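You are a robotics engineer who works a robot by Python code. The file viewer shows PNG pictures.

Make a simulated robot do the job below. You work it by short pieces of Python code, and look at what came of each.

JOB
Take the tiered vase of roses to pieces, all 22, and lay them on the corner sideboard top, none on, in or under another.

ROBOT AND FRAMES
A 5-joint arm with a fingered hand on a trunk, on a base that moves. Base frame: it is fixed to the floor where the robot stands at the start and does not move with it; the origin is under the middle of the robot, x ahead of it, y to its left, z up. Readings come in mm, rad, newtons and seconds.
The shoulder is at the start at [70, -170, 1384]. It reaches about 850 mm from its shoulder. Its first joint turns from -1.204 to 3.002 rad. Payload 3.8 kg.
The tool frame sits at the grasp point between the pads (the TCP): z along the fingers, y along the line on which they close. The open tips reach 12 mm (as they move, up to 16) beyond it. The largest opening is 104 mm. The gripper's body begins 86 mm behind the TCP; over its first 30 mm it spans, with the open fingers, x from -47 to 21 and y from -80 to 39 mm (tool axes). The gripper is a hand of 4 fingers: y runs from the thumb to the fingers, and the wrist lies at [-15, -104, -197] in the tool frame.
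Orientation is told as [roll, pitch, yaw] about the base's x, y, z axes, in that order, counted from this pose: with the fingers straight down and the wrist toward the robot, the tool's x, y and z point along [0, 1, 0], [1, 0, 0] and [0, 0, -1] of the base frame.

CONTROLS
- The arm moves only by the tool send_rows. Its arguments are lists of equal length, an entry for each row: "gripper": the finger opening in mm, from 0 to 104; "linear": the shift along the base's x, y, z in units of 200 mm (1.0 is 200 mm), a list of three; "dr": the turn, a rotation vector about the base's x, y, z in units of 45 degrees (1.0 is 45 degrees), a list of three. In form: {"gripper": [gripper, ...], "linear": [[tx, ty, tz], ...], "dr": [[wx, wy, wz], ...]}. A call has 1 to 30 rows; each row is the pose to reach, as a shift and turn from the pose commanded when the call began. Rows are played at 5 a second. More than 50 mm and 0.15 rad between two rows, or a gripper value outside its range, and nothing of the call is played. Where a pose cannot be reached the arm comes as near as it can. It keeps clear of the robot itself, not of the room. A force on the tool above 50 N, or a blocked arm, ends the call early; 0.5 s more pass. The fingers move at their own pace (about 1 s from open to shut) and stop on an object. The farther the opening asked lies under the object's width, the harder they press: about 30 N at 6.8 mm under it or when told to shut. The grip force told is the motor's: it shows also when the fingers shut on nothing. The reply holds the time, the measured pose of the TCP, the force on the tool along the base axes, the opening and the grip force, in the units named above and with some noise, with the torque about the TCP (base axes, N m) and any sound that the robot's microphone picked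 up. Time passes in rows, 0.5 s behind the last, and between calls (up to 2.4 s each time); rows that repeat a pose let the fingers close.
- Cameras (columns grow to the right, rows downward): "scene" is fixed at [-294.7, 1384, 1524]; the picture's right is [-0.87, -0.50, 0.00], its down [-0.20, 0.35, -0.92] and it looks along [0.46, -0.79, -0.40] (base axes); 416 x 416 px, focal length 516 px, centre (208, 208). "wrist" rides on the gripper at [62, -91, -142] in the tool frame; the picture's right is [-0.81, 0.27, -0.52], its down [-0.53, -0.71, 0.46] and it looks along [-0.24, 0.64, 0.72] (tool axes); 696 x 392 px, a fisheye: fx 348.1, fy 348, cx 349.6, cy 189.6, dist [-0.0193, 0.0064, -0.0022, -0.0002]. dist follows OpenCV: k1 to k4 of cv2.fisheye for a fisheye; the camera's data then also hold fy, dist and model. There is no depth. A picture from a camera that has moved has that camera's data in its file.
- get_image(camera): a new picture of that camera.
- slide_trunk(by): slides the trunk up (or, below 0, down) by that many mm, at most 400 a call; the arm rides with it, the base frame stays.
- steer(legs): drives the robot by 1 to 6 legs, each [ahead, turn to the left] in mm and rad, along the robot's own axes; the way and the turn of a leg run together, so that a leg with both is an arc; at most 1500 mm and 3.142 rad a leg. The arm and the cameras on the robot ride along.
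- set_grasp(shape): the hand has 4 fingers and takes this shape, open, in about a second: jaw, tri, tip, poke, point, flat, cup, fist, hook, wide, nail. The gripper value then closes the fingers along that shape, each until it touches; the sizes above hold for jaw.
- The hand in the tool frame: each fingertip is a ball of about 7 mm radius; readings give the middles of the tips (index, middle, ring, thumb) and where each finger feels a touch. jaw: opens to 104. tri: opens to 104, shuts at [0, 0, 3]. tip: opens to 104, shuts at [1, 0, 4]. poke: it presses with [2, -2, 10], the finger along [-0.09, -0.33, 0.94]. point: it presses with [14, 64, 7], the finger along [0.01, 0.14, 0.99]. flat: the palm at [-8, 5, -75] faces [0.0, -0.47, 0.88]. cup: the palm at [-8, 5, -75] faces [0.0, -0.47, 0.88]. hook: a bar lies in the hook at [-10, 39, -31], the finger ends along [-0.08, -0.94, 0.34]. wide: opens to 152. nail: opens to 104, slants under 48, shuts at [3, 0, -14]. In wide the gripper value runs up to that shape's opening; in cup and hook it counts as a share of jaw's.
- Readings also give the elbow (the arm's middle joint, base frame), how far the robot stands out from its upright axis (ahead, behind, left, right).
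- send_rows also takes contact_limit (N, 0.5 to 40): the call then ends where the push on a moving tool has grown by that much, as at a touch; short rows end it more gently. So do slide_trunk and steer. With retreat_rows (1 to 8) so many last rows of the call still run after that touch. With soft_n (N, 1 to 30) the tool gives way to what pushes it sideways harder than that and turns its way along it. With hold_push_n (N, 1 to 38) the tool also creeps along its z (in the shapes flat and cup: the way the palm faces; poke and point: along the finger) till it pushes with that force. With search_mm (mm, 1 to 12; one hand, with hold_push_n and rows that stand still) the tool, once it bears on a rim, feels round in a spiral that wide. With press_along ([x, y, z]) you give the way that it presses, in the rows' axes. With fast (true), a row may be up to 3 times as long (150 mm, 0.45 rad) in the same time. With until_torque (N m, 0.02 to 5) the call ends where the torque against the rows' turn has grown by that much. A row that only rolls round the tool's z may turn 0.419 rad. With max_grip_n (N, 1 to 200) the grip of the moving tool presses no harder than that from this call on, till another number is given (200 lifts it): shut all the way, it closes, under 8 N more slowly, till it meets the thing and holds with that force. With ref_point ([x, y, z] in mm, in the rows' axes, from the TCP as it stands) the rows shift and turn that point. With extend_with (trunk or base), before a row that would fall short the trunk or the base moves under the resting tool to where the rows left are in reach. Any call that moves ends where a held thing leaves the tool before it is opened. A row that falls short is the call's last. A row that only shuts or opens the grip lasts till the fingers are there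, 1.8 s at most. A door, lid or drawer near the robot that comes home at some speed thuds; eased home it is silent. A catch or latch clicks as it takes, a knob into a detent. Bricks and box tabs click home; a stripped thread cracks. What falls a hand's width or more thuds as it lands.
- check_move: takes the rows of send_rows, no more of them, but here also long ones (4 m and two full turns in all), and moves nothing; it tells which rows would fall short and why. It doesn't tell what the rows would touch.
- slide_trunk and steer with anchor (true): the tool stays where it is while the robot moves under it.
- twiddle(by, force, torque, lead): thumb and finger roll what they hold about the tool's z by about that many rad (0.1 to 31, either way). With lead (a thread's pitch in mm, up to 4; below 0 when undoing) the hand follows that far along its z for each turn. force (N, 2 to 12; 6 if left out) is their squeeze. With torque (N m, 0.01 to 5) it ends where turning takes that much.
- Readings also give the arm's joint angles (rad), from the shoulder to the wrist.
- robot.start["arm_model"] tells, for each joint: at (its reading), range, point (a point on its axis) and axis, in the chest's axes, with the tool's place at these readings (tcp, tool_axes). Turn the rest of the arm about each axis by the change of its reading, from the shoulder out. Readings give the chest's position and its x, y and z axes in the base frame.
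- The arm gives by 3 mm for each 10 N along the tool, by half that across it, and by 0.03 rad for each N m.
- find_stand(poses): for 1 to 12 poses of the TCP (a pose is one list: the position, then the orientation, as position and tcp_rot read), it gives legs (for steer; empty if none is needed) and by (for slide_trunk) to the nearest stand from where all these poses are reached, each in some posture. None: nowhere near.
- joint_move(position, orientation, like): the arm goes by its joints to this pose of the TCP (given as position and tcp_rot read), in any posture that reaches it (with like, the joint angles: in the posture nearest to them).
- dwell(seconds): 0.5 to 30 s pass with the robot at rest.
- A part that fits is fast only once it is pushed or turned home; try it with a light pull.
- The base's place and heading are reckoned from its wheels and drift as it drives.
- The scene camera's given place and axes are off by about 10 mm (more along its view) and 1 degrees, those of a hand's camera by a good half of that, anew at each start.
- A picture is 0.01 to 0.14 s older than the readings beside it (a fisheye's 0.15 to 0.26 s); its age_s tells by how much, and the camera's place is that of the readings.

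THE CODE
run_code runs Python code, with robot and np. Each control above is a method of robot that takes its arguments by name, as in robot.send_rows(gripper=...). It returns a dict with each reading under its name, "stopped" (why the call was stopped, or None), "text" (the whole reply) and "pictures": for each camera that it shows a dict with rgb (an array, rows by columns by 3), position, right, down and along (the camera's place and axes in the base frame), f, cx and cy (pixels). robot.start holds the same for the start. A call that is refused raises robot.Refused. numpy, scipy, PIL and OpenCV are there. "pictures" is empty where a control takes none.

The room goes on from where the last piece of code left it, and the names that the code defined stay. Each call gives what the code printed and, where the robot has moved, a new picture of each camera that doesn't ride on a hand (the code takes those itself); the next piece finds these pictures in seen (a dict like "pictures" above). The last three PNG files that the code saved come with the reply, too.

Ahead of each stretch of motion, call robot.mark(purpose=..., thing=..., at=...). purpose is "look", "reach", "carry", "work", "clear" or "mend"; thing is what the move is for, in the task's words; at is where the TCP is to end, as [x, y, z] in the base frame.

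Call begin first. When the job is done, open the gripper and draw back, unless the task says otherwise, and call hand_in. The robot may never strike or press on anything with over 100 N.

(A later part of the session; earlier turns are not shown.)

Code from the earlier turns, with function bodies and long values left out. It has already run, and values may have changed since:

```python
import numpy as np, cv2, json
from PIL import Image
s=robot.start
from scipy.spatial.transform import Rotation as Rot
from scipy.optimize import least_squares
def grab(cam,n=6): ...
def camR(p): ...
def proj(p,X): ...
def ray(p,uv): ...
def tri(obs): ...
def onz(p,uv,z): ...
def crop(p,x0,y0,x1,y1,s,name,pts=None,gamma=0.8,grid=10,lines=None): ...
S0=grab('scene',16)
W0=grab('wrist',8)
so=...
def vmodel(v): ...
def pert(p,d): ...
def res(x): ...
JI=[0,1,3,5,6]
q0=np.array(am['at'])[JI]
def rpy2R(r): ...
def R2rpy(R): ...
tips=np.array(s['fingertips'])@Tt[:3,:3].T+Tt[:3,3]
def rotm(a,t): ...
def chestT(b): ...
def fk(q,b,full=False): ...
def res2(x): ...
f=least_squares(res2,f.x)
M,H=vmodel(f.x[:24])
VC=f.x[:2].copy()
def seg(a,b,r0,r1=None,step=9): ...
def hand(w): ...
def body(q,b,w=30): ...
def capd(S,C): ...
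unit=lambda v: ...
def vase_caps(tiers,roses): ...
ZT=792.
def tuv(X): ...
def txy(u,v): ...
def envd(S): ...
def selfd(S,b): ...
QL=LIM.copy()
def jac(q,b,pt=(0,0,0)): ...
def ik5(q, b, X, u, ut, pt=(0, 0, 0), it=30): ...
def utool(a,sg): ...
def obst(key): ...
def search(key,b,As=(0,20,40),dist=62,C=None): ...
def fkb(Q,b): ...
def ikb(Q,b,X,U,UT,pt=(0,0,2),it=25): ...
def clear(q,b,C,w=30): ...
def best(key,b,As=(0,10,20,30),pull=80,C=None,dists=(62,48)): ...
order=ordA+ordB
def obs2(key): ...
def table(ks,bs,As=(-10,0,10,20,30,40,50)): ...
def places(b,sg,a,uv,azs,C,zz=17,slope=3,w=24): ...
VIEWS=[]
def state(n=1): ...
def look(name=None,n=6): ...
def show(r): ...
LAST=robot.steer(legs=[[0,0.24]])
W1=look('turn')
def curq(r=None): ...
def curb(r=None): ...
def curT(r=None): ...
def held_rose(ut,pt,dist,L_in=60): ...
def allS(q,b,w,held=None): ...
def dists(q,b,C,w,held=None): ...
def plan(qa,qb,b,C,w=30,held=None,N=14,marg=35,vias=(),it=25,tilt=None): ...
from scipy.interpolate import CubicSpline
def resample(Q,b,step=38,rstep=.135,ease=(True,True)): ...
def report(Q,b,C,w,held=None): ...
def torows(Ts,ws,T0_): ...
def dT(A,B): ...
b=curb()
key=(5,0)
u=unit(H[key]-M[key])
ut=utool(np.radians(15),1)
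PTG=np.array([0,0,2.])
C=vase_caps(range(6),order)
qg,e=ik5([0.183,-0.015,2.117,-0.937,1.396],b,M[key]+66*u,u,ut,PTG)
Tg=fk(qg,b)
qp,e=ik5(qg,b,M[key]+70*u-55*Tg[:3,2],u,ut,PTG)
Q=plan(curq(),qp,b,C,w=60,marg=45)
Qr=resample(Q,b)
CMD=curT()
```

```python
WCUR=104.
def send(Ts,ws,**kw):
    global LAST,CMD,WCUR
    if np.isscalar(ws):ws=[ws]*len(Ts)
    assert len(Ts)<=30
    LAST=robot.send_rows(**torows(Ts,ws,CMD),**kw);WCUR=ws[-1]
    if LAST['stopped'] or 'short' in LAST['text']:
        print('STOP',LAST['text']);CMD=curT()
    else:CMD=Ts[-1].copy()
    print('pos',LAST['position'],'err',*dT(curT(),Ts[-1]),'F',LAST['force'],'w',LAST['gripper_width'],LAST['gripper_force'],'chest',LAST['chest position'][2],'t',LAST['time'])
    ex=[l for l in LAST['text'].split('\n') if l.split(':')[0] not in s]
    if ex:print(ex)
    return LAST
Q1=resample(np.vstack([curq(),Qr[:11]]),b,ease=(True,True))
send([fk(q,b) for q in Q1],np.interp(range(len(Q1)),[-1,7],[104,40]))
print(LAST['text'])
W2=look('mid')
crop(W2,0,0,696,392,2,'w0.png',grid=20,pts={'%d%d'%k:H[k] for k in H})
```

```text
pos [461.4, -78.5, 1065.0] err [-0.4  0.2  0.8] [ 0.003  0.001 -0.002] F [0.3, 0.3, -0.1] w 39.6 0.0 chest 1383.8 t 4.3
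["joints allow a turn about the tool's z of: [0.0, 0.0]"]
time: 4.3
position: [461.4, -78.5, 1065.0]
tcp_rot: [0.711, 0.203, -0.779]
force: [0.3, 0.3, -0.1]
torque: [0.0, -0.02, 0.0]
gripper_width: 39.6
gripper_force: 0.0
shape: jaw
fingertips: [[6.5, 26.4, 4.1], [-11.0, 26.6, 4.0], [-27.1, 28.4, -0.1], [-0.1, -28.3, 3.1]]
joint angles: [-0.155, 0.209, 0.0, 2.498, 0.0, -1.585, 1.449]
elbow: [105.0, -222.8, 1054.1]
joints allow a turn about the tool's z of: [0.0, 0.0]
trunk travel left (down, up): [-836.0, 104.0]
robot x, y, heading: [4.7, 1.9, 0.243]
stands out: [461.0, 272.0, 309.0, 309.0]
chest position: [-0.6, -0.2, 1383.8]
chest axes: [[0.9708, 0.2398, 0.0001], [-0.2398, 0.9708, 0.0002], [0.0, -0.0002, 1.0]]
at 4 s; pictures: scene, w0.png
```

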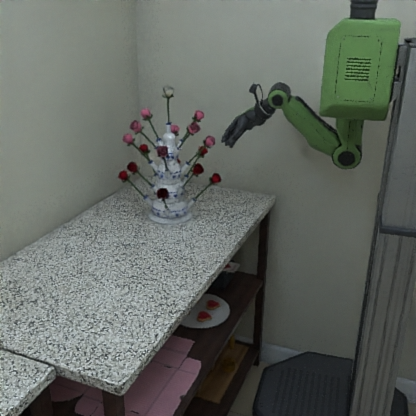

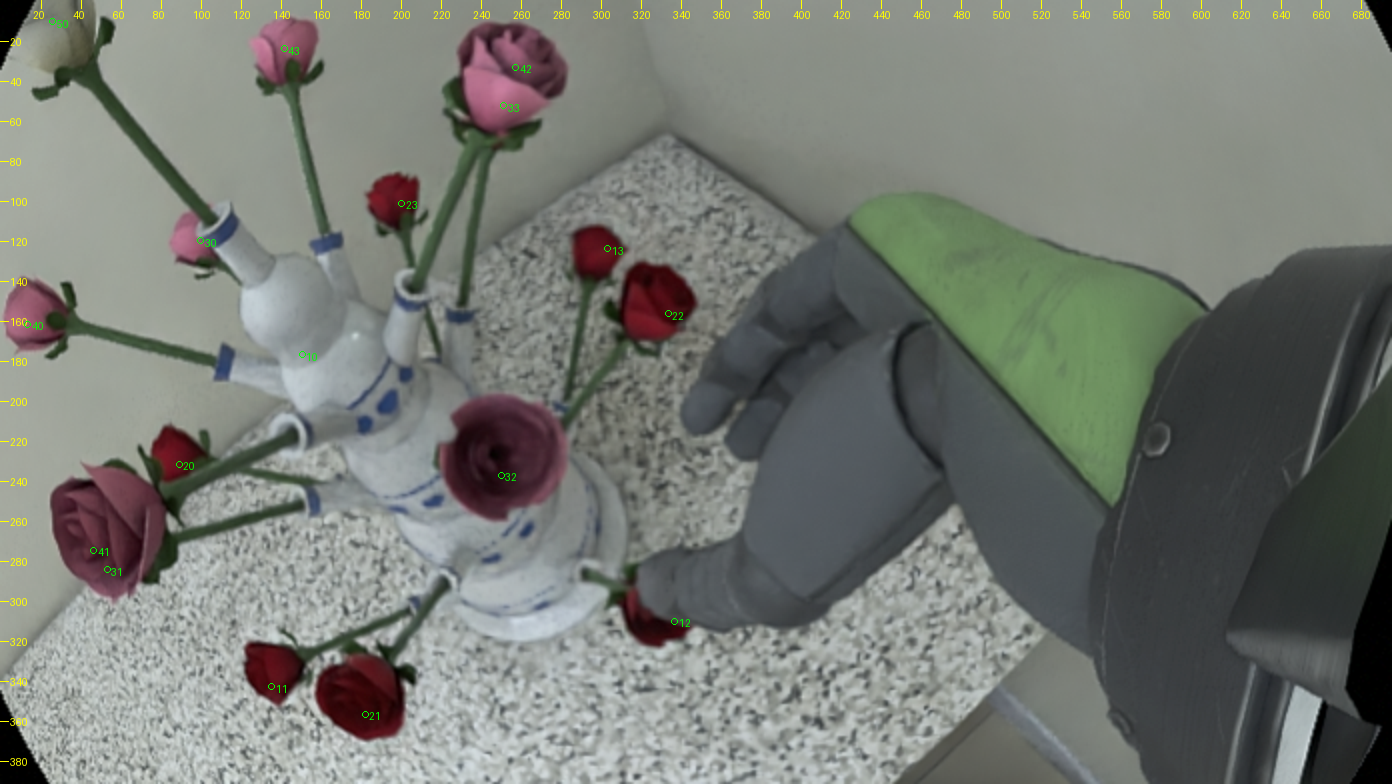

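```python
from scipy.ndimage import gaussian_filter as gf
Tt=curT();print([(curT(v['r'])[:3,:3].T@(v['position']-curT(v['r'])[:3,3])).round(1) for v in VIEWS],[(camR(v)@curT(v['r'])[:3,:3]).round(3).tolist() for v in VIEWS])
HE=np.zeros(6)  # hand-eye correction in camera axes
def cal(p,he=None,d=None):
    he=HE if he is None else he;R=Rot.from_matrix(camR(p).T).as_matrix();q=dict(p)
    pos=p['position']+R@he[:3];R=R@Rot.from_rotvec(he[3:]).as_matrix()
    d=p.get('d',np.zeros(6)) if d is None else d
    q['position']=pos+d[:3];R=Rot.from_rotvec(d[3:]).as_matrix()@R
    q['right'],q['down'],q['along']=R.T;return q
def rays(p,UV):
    a=(UV[:,0]-p['cx'])/p['f'];b_=(UV[:,1]-p['cy'])/p['fy'];td=np.hypot(a,b_)+1e-12;th=td;k=p['dist']
    for i in range(8): th=td/(1+k[0]*th**2+k[1]*th**4+k[2]*th**6+k[3]*th**8)
    return np.c_[a/td*np.sin(th),b_/td*np.sin(th),np.cos(th)]@camR(p)
def onzb(p,UV,z):
    d=rays(p,UV);return p['position']+d*((z-p['position'][2])/d[:,2])[:,None]
ORES=1.5;OX,OY=230.,-380.;ONX,ONY=500,800
GX,GY=np.meshgrid(OX+ORES*np.arange(ONX),OY+ORES*np.arange(ONY))
def ortho(p,z=None,color=False):
    X=np.c_[GX.ravel(),GY.ravel(),np.full(GX.size,ZT if z is None else z)];uv=proj(p,X).astype(np.float32)
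    im=p['rgb'] if color else p['rgb'].astype(np.float32).mean(2)
    o=cv2.remap(im,uv[:,0].reshape(GX.shape),uv[:,1].reshape(GX.shape),cv2.INTER_CUBIC)
    t=tuv(X);m=(uv[:,0]>3)&(uv[:,0]<692)&(uv[:,1]>3)&(uv[:,1]<388)&(t[:,0]>8)&(t[:,1]>8)&(t[:,0]<555)&((X-p['position'])@p['along']>0)
    return o,m.reshape(GX.shape)
def band(o): g=np.log(np.maximum(o,1)+10);return (gf(g,1.2)-gf(g,5)).astype(np.float32)
def match(pa,pb,srch=14,hp=14,step=16,thr=.6):
    A,ma=ortho(pa);B,mb=ortho(pb);A=band(A);B=band(B);out=[];k=hp+srch
    for i in range(k,ONY-k,step):
        for j in range(k,ONX-k,step):
            if not(ma[i-hp:i+hp+1,j-hp:j+hp+1].all() and mb[i-hp:i+hp+1,j-hp:j+hp+1].all()):continue
            t=A[i-hp:i+hp+1,j-hp:j+hp+1]
            if min(t[:hp,:hp].std(),t[hp:,:hp].std(),t[:hp,hp:].std(),t[hp:,hp:].std())<.015:continue
            c=cv2.matchTemplate(B[i-k:i+k+1,j-k:j+k+1],t,cv2.TM_CCOEFF_NORMED);y,x=np.unravel_index(c.argmax(),c.shape)
            if c[y,x]<thr or min(x,y)==0 or max(x,y)==2*srch:continue
            dx=.5*(c[y,x-1]-c[y,x+1])/(c[y,x-1]+c[y,x+1]-2*c[y,x]);dy=.5*(c[y-1,x]-c[y+1,x])/(c[y-1,x]+c[y+1,x]-2*c[y,x])
            out.append([GX[i,j],GY[i,j],ZT,GX[i,j]+ORES*(x+dx-srch),GY[i,j]+ORES*(y+dy-srch),ZT,c[y,x]])
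    out=np.array(out).reshape(-1,7)
    if len(out)==0:return np.zeros((0,2)),np.zeros((0,2)),out
    return proj(pa,out[:,:3]),proj(pb,out[:,3:6]),out
MT={}
for i,j in((0,1),(0,2),(1,2)):
    MT[i,j]=match(cal(VIEWS[i]),cal(VIEWS[j]));o=MT[i,j][2];print(i,j,len(o),np.median(o[:,3:5]-o[:,:2],0),np.std(o[:,3:5]-o[:,:2],0),o[:,6].mean())
Image.fromarray(np.hstack([ortho(cal(v),color=True)[0] for v in VIEWS])[::-1]).save('o.png')
```

```text
[array([  61.6,  -89.5, -142. ]), array([  64. ,  -91.8, -141.7]), array([  62.6,  -90.5, -140.7])] [[[-0.81, 0.278, -0.517], [-0.534, -0.713, 0.455], [-0.242, 0.644, 0.725]], [[-0.811, 0.273, -0.517], [-0.531, -0.715, 0.456], [-0.245, 0.644, 0.725]], [[-0.812, 0.276, -0.515], [-0.532, -0.713, 0.457], [-0.242, 0.644, 0.726]]]
0 1 189 [-2.446  2.462] [3.265 3.944] 0.88418627479089
0 2 70 [4.944 1.568] [2.592 2.17 ] 0.8124109727995736
1 2 40 [ 7.05  -0.771] [7.082 4.335] 0.800169549882412
at 4 s; pictures: o.png
```

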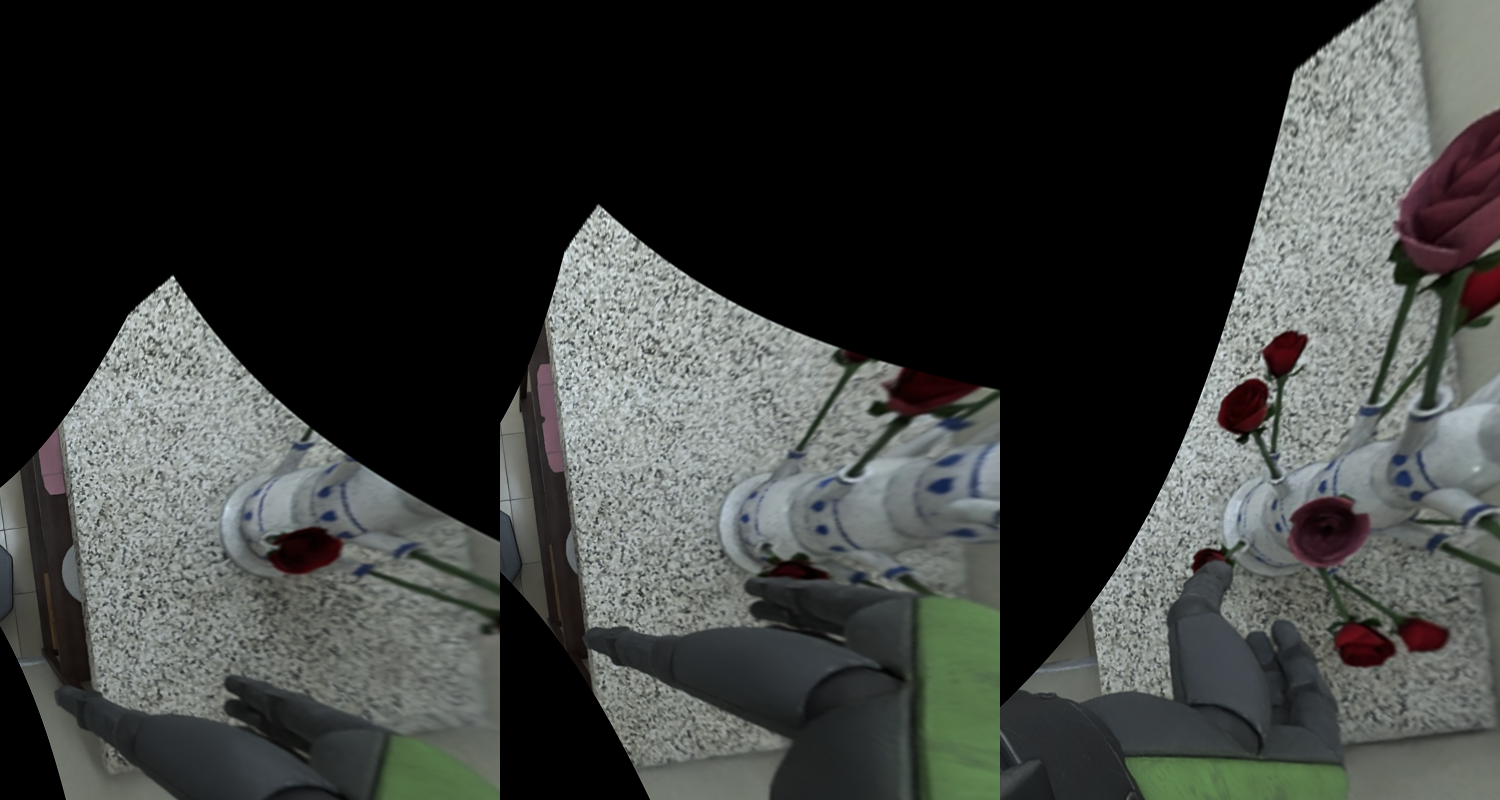

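```python
CT=np.eye(4);CT[:3,3]=np.mean([curT(v['r'])[:3,:3].T@(v['position']-curT(v['r'])[:3,3]) for v in VIEWS],0)*.5+.5*np.array([62,-91,-142])
CT[:3,:3]=Rot.from_matrix([(camR(v)@curT(v['r'])[:3,:3]).T for v in VIEWS]).mean().as_matrix()
def camT(p):
    T=np.eye(4);T[:3,:3]=Rot.from_matrix(camR(p).T).as_matrix();T[:3,3]=p['position'];return T
def toolT(p): return camT(p)@np.linalg.inv(CT)
def tipsW(p,T=None):
    T=toolT(p) if T is None else T;return np.array(p['r']['fingertips'])@T[:3,:3].T+T[:3,3]
TIPO=[(0,0,(362.5,170),1.5),(0,1,(383.5,185),1.5),(0,3,(313,354),3),(2,0,(351,207),1.5),(2,1,(373,220),2)]
def based(p,e):
    return np.r_[e[:2]+np.cross([0,0,e[2]],p['position'])[:2],0,0,0,e[2]]
def ba1(x,ret=False):
    he=x[:6];z=x[6];ds=[based(VIEWS[0],x[7:10]),np.zeros(6),np.zeros(6)];P=[cal(v,he,d) for v,d in zip(VIEWS,ds)];r=[]
    for (i,j),(a,c,_) in MT.items():
        e=(proj(P[j],onzb(P[i],a,z))-c);r.append(e.ravel()/.5)
        if ret:print(i,j,np.median(np.abs(e),0),e.mean(0))
    for i,k,uv,sg in TIPO:
        e=proj(cal(VIEWS[i],he,np.zeros(6)),tipsW(VIEWS[i])[k])[0]-uv;r.append(e/sg)
        if ret:print('tip',i,k,e)
    r+=[he[:3]/5,he[3:]/.01,x[7:10]/[2,2,.005]];return np.concatenate(r)
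x=np.r_[np.zeros(6),ZT,0,0,0]
for it in range(2):
    f1=least_squares(ba1,x,loss='soft_l1',x_scale=[1,1,1,.003,.003,.003,1,1,1,.003]);x=f1.x;print(x,np.sqrt(np.diag(np.linalg.inv(f1.jac.T@f1.jac))));ba1(x,True)
    HE=x[:6];ZT=x[6];W0['d']=based(W0,x[7:10])
    for i,j in MT:MT[i,j]=match(cal(VIEWS[i]),cal(VIEWS[j]),srch=4,step=12)
crop(cal(W2),0,0,240,200,6,'a.png',pts={'%d%d'%k:M[k] for k in M},gamma=.7)
crop(cal(W2),140,100,400,330,5,'b.png',pts={**{'%d%d'%k:M[k] for k in M},**{'t%d'%i:t for i,t in enumerate(tipsW(W2))}},gamma=.6)
```

```text
[  1.879   0.564  -3.776  -0.003   0.007  -0.005 792.901  -0.953   3.996  -0.004] [0.619 0.629 3.177 0.001 0.001 0.002 2.016 0.395 0.846 0.   ]
0 1 [0.153 0.114] [-0.304 -0.396]
0 2 [0.243 0.204] [0.093 0.01 ]
1 2 [0.194 0.374] [-0.757 -1.579]
tip 0 0 [0.663 2.041]
tip 0 1 [0.535 0.157]
tip 0 3 [-2.907  1.466]
tip 2 0 [-3.081  2.632]
tip 2 1 [-0.787  4.787]
[  1.766   0.347  -3.488  -0.003   0.008  -0.005 793.389  -0.981   4.191  -0.003] [0.598 0.534 3.289 0.001 0.001 0.001 1.928 0.371 0.845 0.   ]
0 1 [0.136 0.106] [-0.023 -0.035]
0 2 [0.187 0.185] [ 0.044 -0.077]
1 2 [0.175 0.244] [-0.045  0.084]
tip 0 0 [0.499 2.095]
tip 0 1 [0.396 0.211]
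tip 0 3 [-2.958  1.924]
tip 2 0 [-3.231  2.778]
tip 2 1 [-0.904  4.93 ]
at 4 s; pictures: a.png, b.png
```

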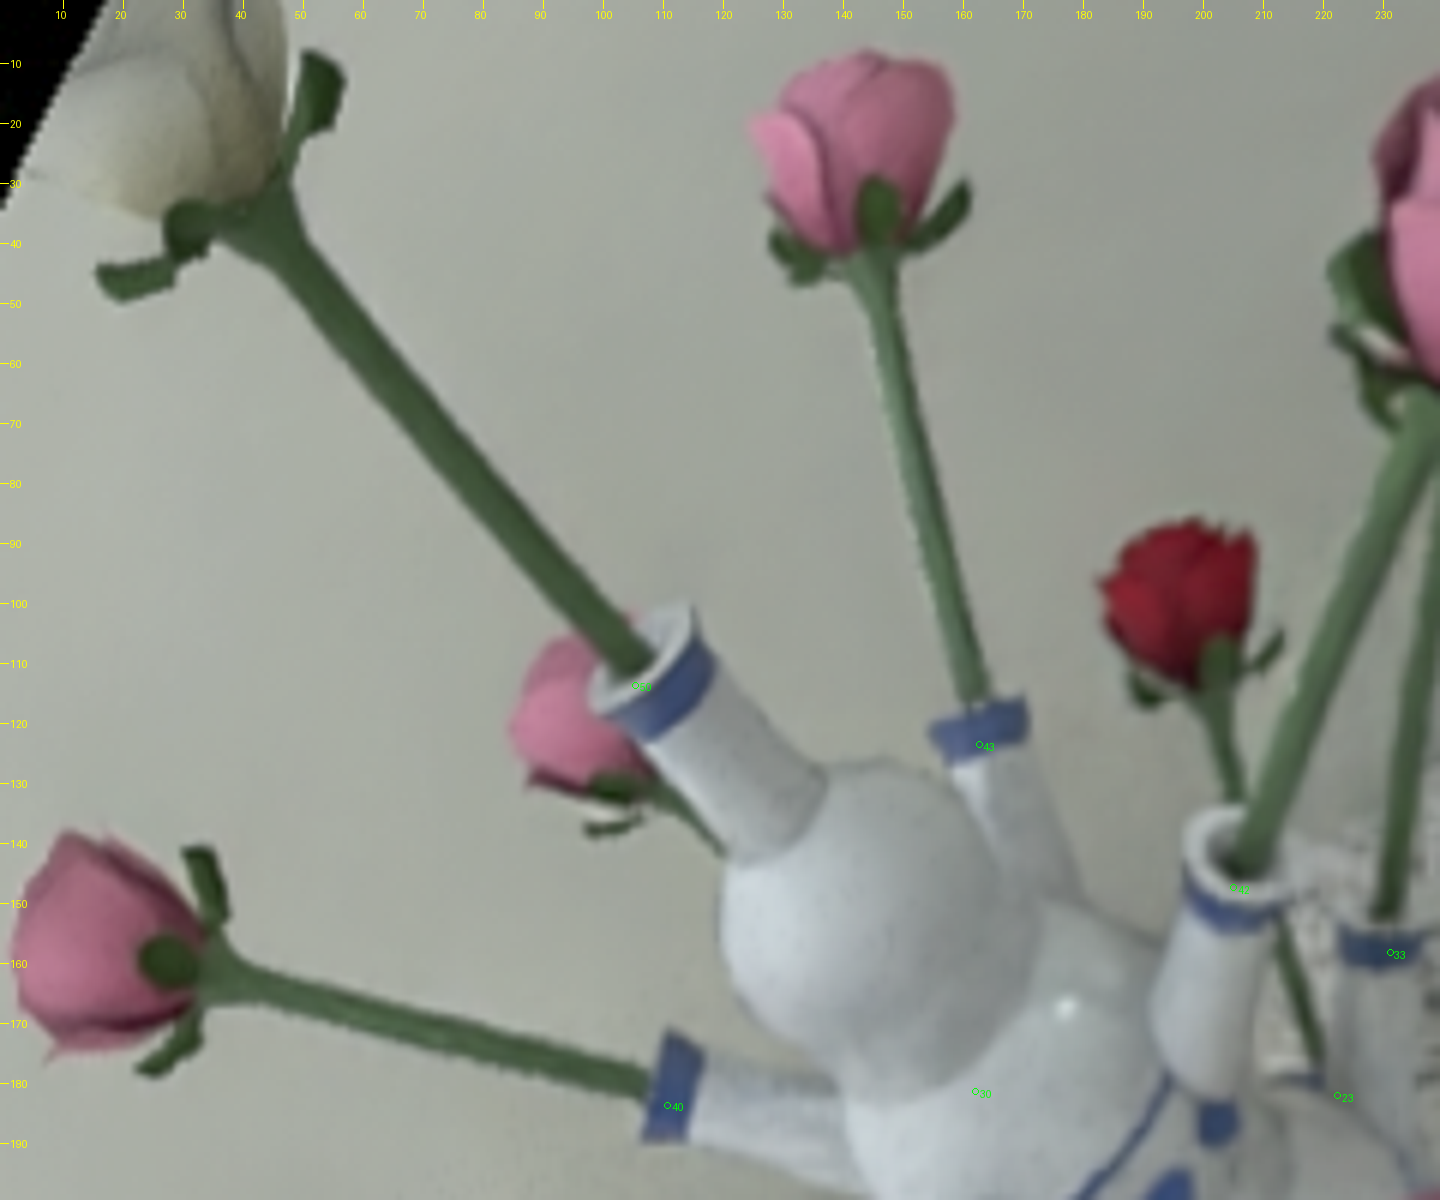

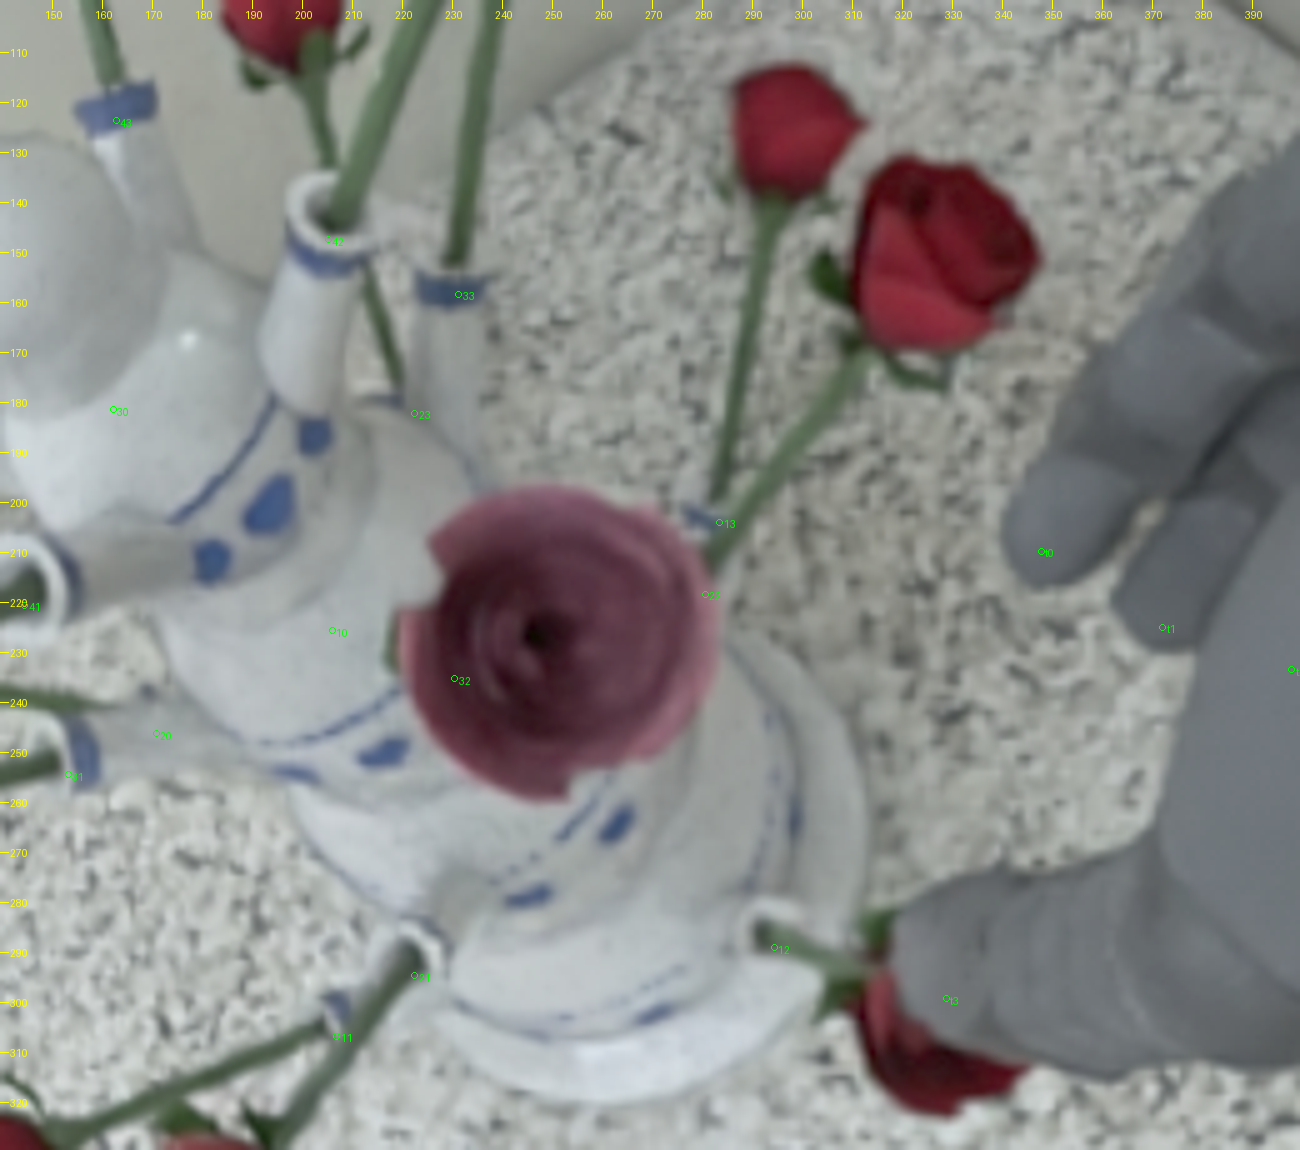

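```python
crop(cal(W1),250,0,600,175,4,'a.png',pts={'%d%d'%k:M[k] for k in M},gamma=.6)
crop(cal(W2),10,190,270,380,5,'b.png',pts={'%d%d'%k:M[k] for k in M},gamma=.6)
S1=grab('scene',10)
crop(S1,200,70,370,190,7,'c.png',pts={i:t for i,t in enumerate(tipsW(W2))},gamma=.6)
```

```text
at 4 s; pictures: a.png, b.png, c.png
```

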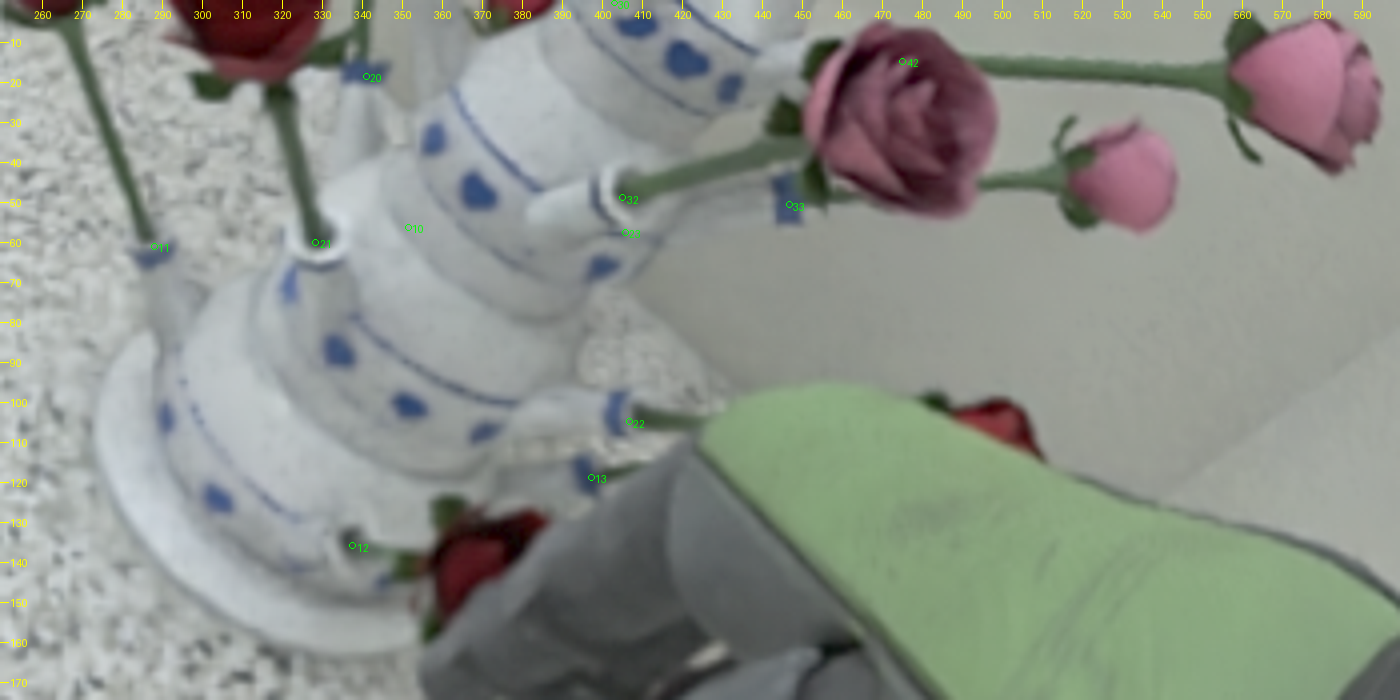

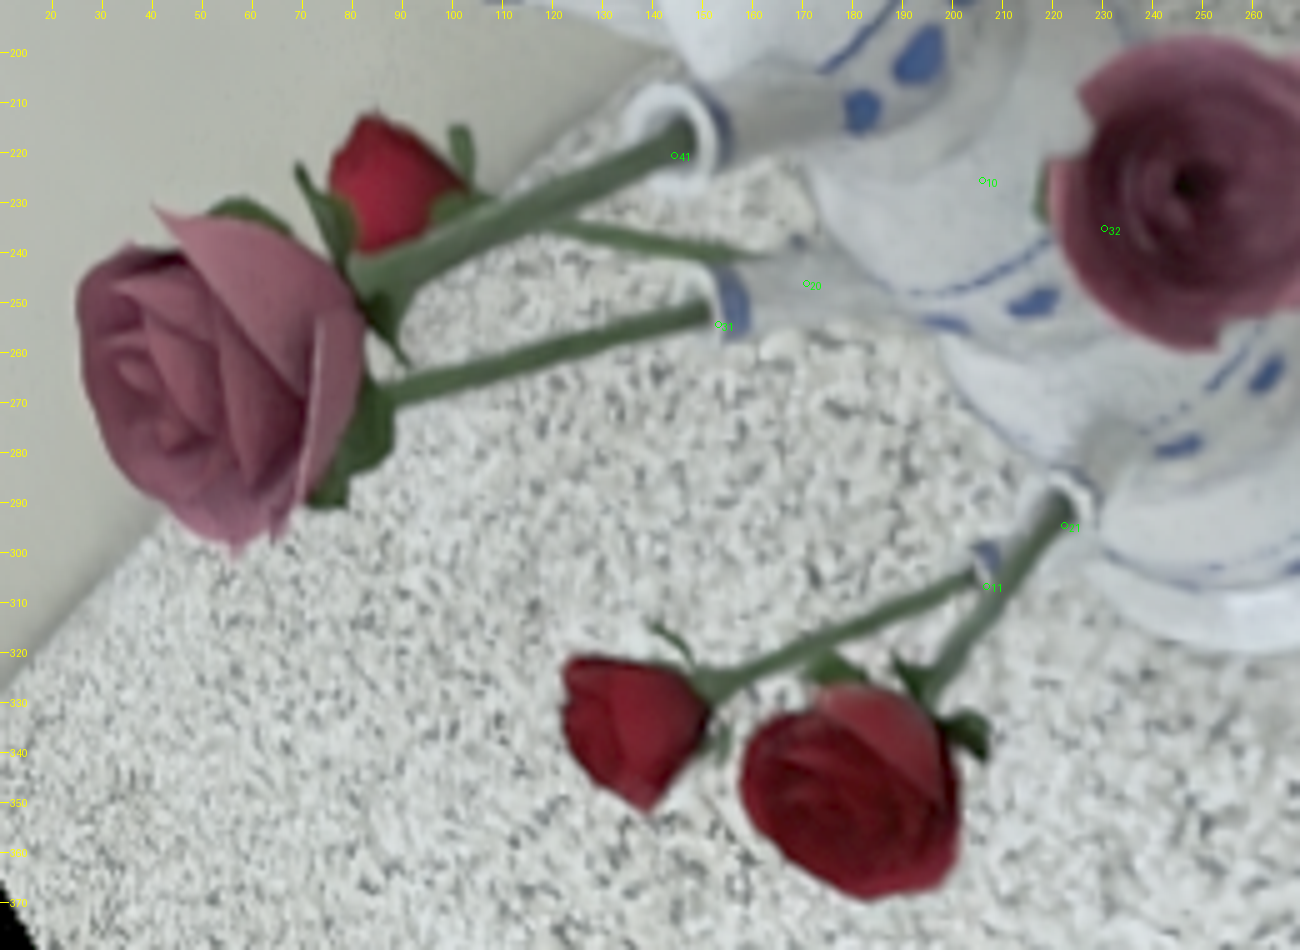

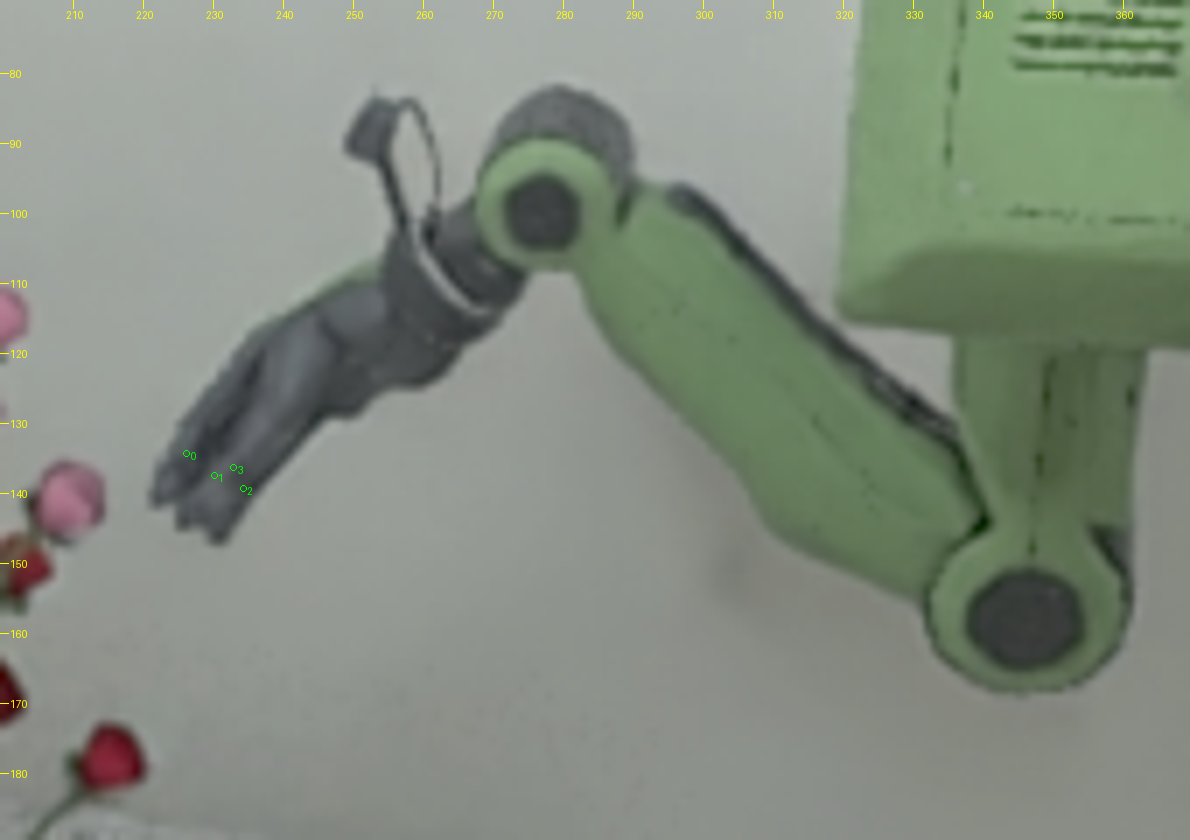

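```python
from scipy.ndimage import map_coordinates as mc
def ridge(p,A,u,ss,srch=5.):
    im=p['rgb'].astype(float);G=(im[...,1]-(im[...,0]+im[...,2])/2)/(im.mean(2)+25)
    X=A+np.outer(ss,u);uv=proj(p,X);t=proj(p,X+u)-uv;L=np.linalg.norm(t,axis=1);t/=L[:,None];n=np.c_[-t[:,1],t[:,0]];out=[]
    for i in range(len(ss)):
        wd=5.5*p['f']/np.linalg.norm(X[i]-p['position']);hw=srch+wd/2+3
        if not(hw<uv[i,0]<im.shape[1]-hw and hw/2<uv[i,1]<im.shape[0]-hw/2):continue
        o=np.arange(-hw,hw,.25);P=uv[i]+o[:,None]*n[i];g=np.mean([mc(G,(P+k*t[i]).T[::-1],order=1,mode='nearest') for k in(-1,0,1)],0)
        gs=gf(g,wd);j=np.argmax(np.where(np.abs(o)<srch,gs,-9));pk=g[j]
        if pk<(.09 if p.get('model') else .05):continue
        lo=j;hi=j;th=(pk+.015)/2
        while lo>0 and g[lo]>th:lo-=1
        while hi<len(o)-1 and g[hi]>th:hi+=1
        if lo==0 or hi==len(o)-1:continue
        a=o[lo]+.25*(th-g[lo])/(g[lo+1]-g[lo]);c=o[hi]-.25*(th-g[hi])/(g[hi-1]-g[hi])
        if not(.6*wd<c-a<1.3*wd+1.8):continue
        out.append([*(uv[i]+n[i]*(a+c)/2),ss[i],(c-a)/wd*5.5])
    return np.array(out).reshape(-1,4)
def visible(p,key,ss,roses,tiers):
    u=unit(H[key]-M[key]);C=vase_caps(tiers,[r for r in roses if r!=key]);X=M[key]+np.outer(ss,u);ok=[]
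    C=np.vstack([C,[*H[key],*H[key],17]])
    for x in X:
        L=np.linalg.norm(p['position']-x);d=(p['position']-x)/L;S=np.c_[x+np.outer(np.arange(6,min(L,330),4),d),np.full(len(np.arange(6,min(L,330),4)),3)]
        ok.append(capd(S,C).min()>0)
    return ss[np.array(ok)]
MO={2:{(5,0):(106,109.5),(4,2):(205.5,141.5),(4,3):(162,117.5),(4,0):(108.5,180.5),(3,3):(230,154.3),(4,1):(143,217.3),(3,1):(151.5,251),(2,1):(221.5,291),(1,2):(294,285)},
1:{(2,1):(329,59),(3,2):(406,47.5),(2,2):(408,103),(1,1):(287,59.5),(1,2):(338.5,135),(2,0):(340.5,14.5),(3,3):(449,49),(1,3):(399,117.5)},
0:{(1,1):(196.5,6),(2,2):(314.5,22),(1,3):(314,43),(1,2):(251,63)}}
def vm2(v):
    Mm={};U={}
    for t in range(1,5):
        r,z,ph,tl,dx,dy=v[5+6*(t-1):11+6*(t-1)]
        for k in range(4):
            a=ph+k*np.pi/2;e=np.array([np.cos(a),np.sin(a),0])
            Mm[t,k]=np.array([v[0]+dx,v[1]+dy,z])+r*e;U[t,k]=e*np.sin(tl)+[0,0,np.cos(tl)]
    Mm[5,0]=np.array([v[0]+v[27],v[1]+v[28],v[2]]);U[5,0]=unit([v[3],v[4],1]);return Mm,U
def lined(p,UV,A,u):
    d=rays(p,UV) if p.get('model') else np.array([ray(p,x) for x in UV]);n=np.cross(A-p['position'],u);n/=np.linalg.norm(n);return d@n*p['f']
def getRG(views,roses=None,tiers=range(6),srch=5.):
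    roses=order if roses is None else roses;R={}
    for i,p in views.items():
        for k in roses:
            ss=visible(p,k,np.arange(9.,75,5),roses,tiers)
            if len(ss):
                o=ridge(p,M[k],unit(H[k]-M[k]),ss,srch if p.get('model') else 1.5)
                if len(o)>=3:R[i,k]=o
    return R
def ba2(x,ret=False):
    he=x[:6];z=x[6];ds=[based(VIEWS[0],x[7:10]),np.zeros(6),np.zeros(6)];P=[cal(v,he,d) for v,d in zip(VIEWS[:3],ds)];r=[];Sc=pert(S0,x[10:16]);Mm,U=vm2(x[16:])
    for (i,j),(a,c,_) in MT.items():r.append((proj(P[j],onzb(P[i],a,z))-c).ravel()/.7)
    for i,k,uv,sg in TIPO:r.append((proj(cal(VIEWS[i],he,np.zeros(6)),tipsW(VIEWS[i])[k])[0]-uv)/(sg*2))
    for i,o in MO.items():
        e=proj(P[i],[Mm[k] for k in o])-np.array(list(o.values()));r.append(e.ravel()/.6)
        if ret:print('mouth',i,e.round(1).tolist())
    for (i,k),o in RG.items():
        e=lined(Sc if i=='s' else P[i],o[:,:2],Mm[k],U[k]);r.append(e/1.)
        if ret:print(i,k,len(o),'%.1f %.1f'%(e[0],e[-1]),end=' | ')
    o={k:v[0] for k,v in so.items() if v[0]};r.append((proj(Sc,[Mm[k]-2*U[k] for k in o])-np.array(list(o.values()))).ravel()/.7)
    r.append((proj(Sc,tips[[0,3]])-[(253.7,164.5),(287,170)]).ravel()/1.2)
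    r+=[he[:3]/5,he[3:]/.01,x[7:10]/[2,2,.005],x[10:13]/10,x[13:16]/.02,x[21:].reshape(4,6)[:,4:].ravel()/1.];return np.concatenate(r)
y=np.r_[x,f.x[24:30],VC,1125,0,0,np.array([[*f.x[4+5*t:7+5*t],.75,0,0] for t in range(4)]).ravel()]
RG={}
for it in range(3):
    f2=least_squares(ba2,y,loss='soft_l1',x_scale='jac');y=f2.x;HE=y[:6];ZT=y[6];W0['d']=based(W0,y[7:10]);S0c=pert(S0,y[10:16]);M,U=vm2(y[16:]);H={k:M[k]+105*U[k] for k in M};VC=y[16:18].copy()
    if it<2:RG=getRG({0:cal(W0),1:cal(W1),2:cal(W2),'s':S0c},srch=4.)
ba2(y,True);print();print(y[:21]);print(y[21:].reshape(4,6));print(np.sqrt(np.diag(np.linalg.inv(f2.jac.T@f2.jac))));print('stem width',np.median(np.concatenate([o[:,3] for (i,k),o in RG.items() if i==2])))
crop(cal(W2),0,0,400,392,3,'a.png',pts={'%d%d'%k:H[k] for k in M},gamma=.7,grid=20,lines=[M[k]+np.outer(np.linspace(0,87,8),U[k]) for k in M])
```

```text
mouth 2 [[-0.2, 0.1], [0.4, -0.1], [-0.1, 0.8], [-0.2, -0.4], [-0.2, -0.1], [-0.1, -0.1], [-0.6, -0.1], [-0.6, 0.5], [-0.6, 1.8]]
mouth 1 [[0.4, 0.1], [0.3, 0.2], [0.1, 0.1], [0.5, -0.6], [-0.2, 0.3], [-0.1, 2.2], [-1.0, 0.8], [-0.1, 0.4]]
mouth 0 [[0.0, 0.2], [0.1, -0.2], [0.1, -0.2], [0.7, 1.2]]
0 (1, 3) 7 0.1 -0.4 | 1 (1, 1) 6 -0.8 0.0 | 2 (1, 3) 6 0.7 -0.2 | 2 (1, 1) 6 0.2 0.5 | s (1, 2) 6 0.2 -0.1 | s (1, 0) 6 -0.2 -0.0 | 
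[ 2.600e+00  7.763e-01 -3.207e+00 -3.284e-03  7.571e-03 -5.333e-03  7.955e+02 -6.165e-01  4.632e+00 -3.355e-03 -1.875e+00  2.629e+00  1.107e+01 -1.242e-02
  1.020e-02 -1.587e-03  6.283e+02  2.509e+01  1.123e+03 -7.830e+10  1.360e+11]
[[  85.924  864.624    0.46     0.784   -0.181    0.262]
 [  73.21   926.655    1.251   -2.175    0.145    0.726]
 [  63.539  990.445    0.448    2.446   -0.269   -0.272]
 [  55.936 1055.602    1.246    1.595    0.309   -0.709]]
[8.163e-01 6.382e-01 3.724e+00 8.937e-04 7.953e-04 1.456e-03 2.703e+00 4.345e-01 9.391e-01 3.971e-04 9.294e+00 9.505e+00 1.516e+01 8.038e-03 7.093e-03
 5.681e-03 2.291e+00 1.534e+00 2.951e+00 2.865e+16 4.976e+16 7.441e-01 2.573e+00 4.039e-03 2.066e-02 7.894e-01 6.612e-01 7.467e-01 2.523e+00 7.553e-03
 1.103e+00 8.609e-01 7.168e-01 6.953e-01 2.580e+00 8.522e-03 1.091e+00 8.217e-01 6.776e-01 6.036e-01 2.812e+00 6.613e-03 1.436e+00 8.989e-01 7.244e-01]
stem width 5.096848828190668
at 4 s; pictures: a.png
```

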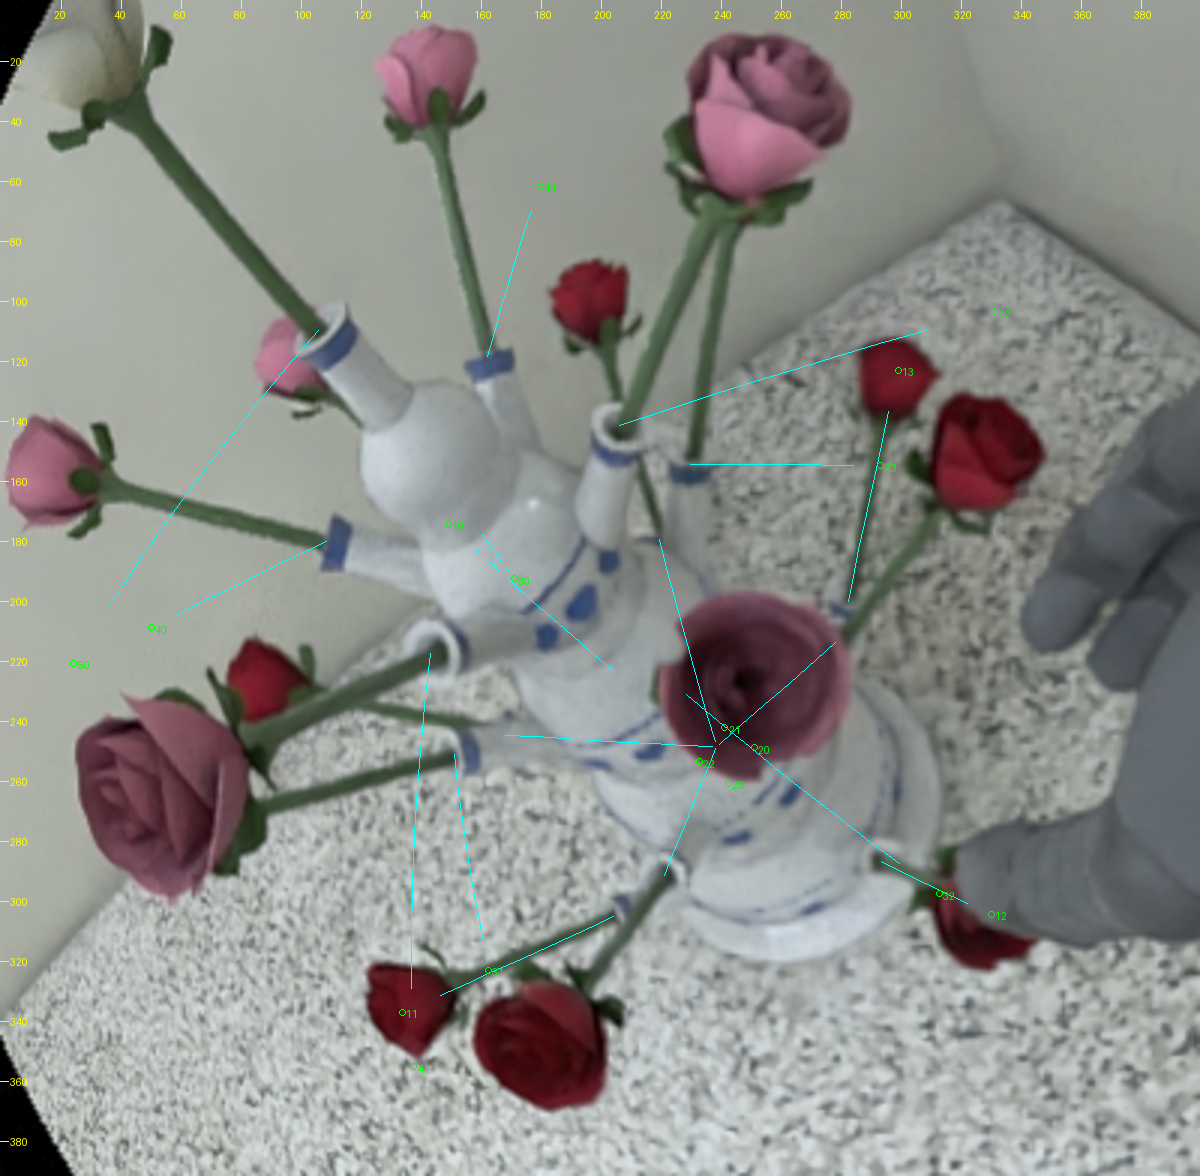

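```python
y[19:21]=0;y[24::6]=.75
def ba3(x): return np.r_[ba2(x),x[19:21]/.05,(x[24::6]-.75)/.05]
RG={}
for it in range(3):
    f2=least_squares(ba3,y,loss='soft_l1',x_scale='jac');y=f2.x;HE=y[:6];ZT=y[6];W0['d']=based(W0,y[7:10]);S0c=pert(S0,y[10:16]);M,U=vm2(y[16:]);H={k:M[k]+105*U[k] for k in M};VC=y[16:18].copy()
    if it<2:RG=getRG({0:cal(W0),1:cal(W1),2:cal(W2),'s':S0c},srch=5.)
ba2(y,True);print();print(y[:21]);print(y[21:].reshape(4,6));print(np.sqrt(np.diag(np.linalg.inv(f2.jac.T@f2.jac)))[:21]);print('stem width',np.median(np.concatenate([o[:,3] for (i,k),o in RG.items() if i==2])))
crop(cal(W2),0,0,400,392,3,'a.png',pts={'%d%d'%k:H[k] for k in M},gamma=.7,grid=20,lines=[M[k]+np.outer(np.linspace(0,87,8),U[k]) for k in M])
```

```text
mouth 2 [[-0.4, 0.3], [1.2, 0.6], [0.5, 0.8], [-0.3, -0.0], [-0.1, 0.1], [-0.3, 1.2], [-0.5, 0.4], [-0.5, 1.5], [-0.1, 2.0]]
mouth 1 [[0.1, -0.0], [0.7, 0.2], [0.2, 0.8], [0.4, -0.2], [-0.0, 0.7], [0.4, 2.3], [-0.8, 0.6], [-0.1, 0.5]]
mouth 0 [[-0.1, 0.5], [0.1, 0.3], [0.1, -0.1], [0.8, 1.5]]
0 (2, 2) 14 -0.1 0.2 | 0 (1, 3) 14 0.1 -0.3 | 1 (4, 2) 10 -0.7 -1.3 | 1 (3, 2) 11 -0.0 0.0 | 1 (2, 2) 3 0.1 -0.5 | 1 (1, 2) 8 0.7 1.5 | 1 (2, 1) 13 -0.5 0.2 | 1 (1, 1) 14 -0.7 0.4 | 2 (5, 0) 14 0.2 -0.0 | 2 (4, 2) 12 -1.2 0.8 | 2 (4, 3) 14 0.3 -0.5 | 2 (3, 3) 14 0.6 -0.4 | 2 (2, 2) 14 0.5 0.0 | 2 (2, 3) 5 0.1 0.2 | 2 (1, 3) 14 0.5 -0.2 | 2 (1, 2) 7 -0.2 0.1 | 2 (4, 1) 11 -0.7 -2.0 | 2 (4, 0) 14 -0.1 0.2 | 2 (3, 1) 12 -0.2 0.1 | 2 (2, 1) 14 -0.4 0.6 | 2 (2, 0) 6 0.8 0.6 | 2 (1, 1) 6 0.7 0.7 | s (5, 0) 13 -0.2 0.3 | s (4, 3) 13 -0.5 0.1 | s (3, 2) 3 0.5 -0.2 | s (2, 2) 3 0.6 -0.0 | s (1, 2) 14 0.4 0.3 | s (4, 1) 7 0.2 -1.3 | s (4, 0) 13 -0.1 0.6 | s (3, 0) 7 0.1 0.1 | s (2, 1) 12 0.6 -0.3 | s (2, 0) 12 -0.2 0.1 | s (1, 1) 10 -0.0 -0.3 | s (1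, 0) 13 -0.2 0.4 | 
[   2.481    0.669   -5.583   -0.003    0.008   -0.005  796.328   -0.777    4.138   -0.003   -1.623    0.064    5.198   -0.012    0.005   -0.003  626.365
   25.167 1125.495   -0.002    0.04 ]
[[  86.096  865.862    0.462    0.765    0.517    0.4  ]
 [  73.463  928.703    1.241    0.752   -0.143    0.407]
 [  63.596  992.566    0.45     0.755   -0.045   -0.127]
 [  56.231 1058.053    1.24     0.758   -0.284   -0.794]]
[0.737 0.567 3.367 0.001 0.001 0.001 2.662 0.37  0.79  0.    8.332 8.594 9.731 0.005 0.005 0.005 2.157 1.312 2.654 0.021 0.01 ]
stem width 5.233749384775077
at 4 s; pictures: a.png
```

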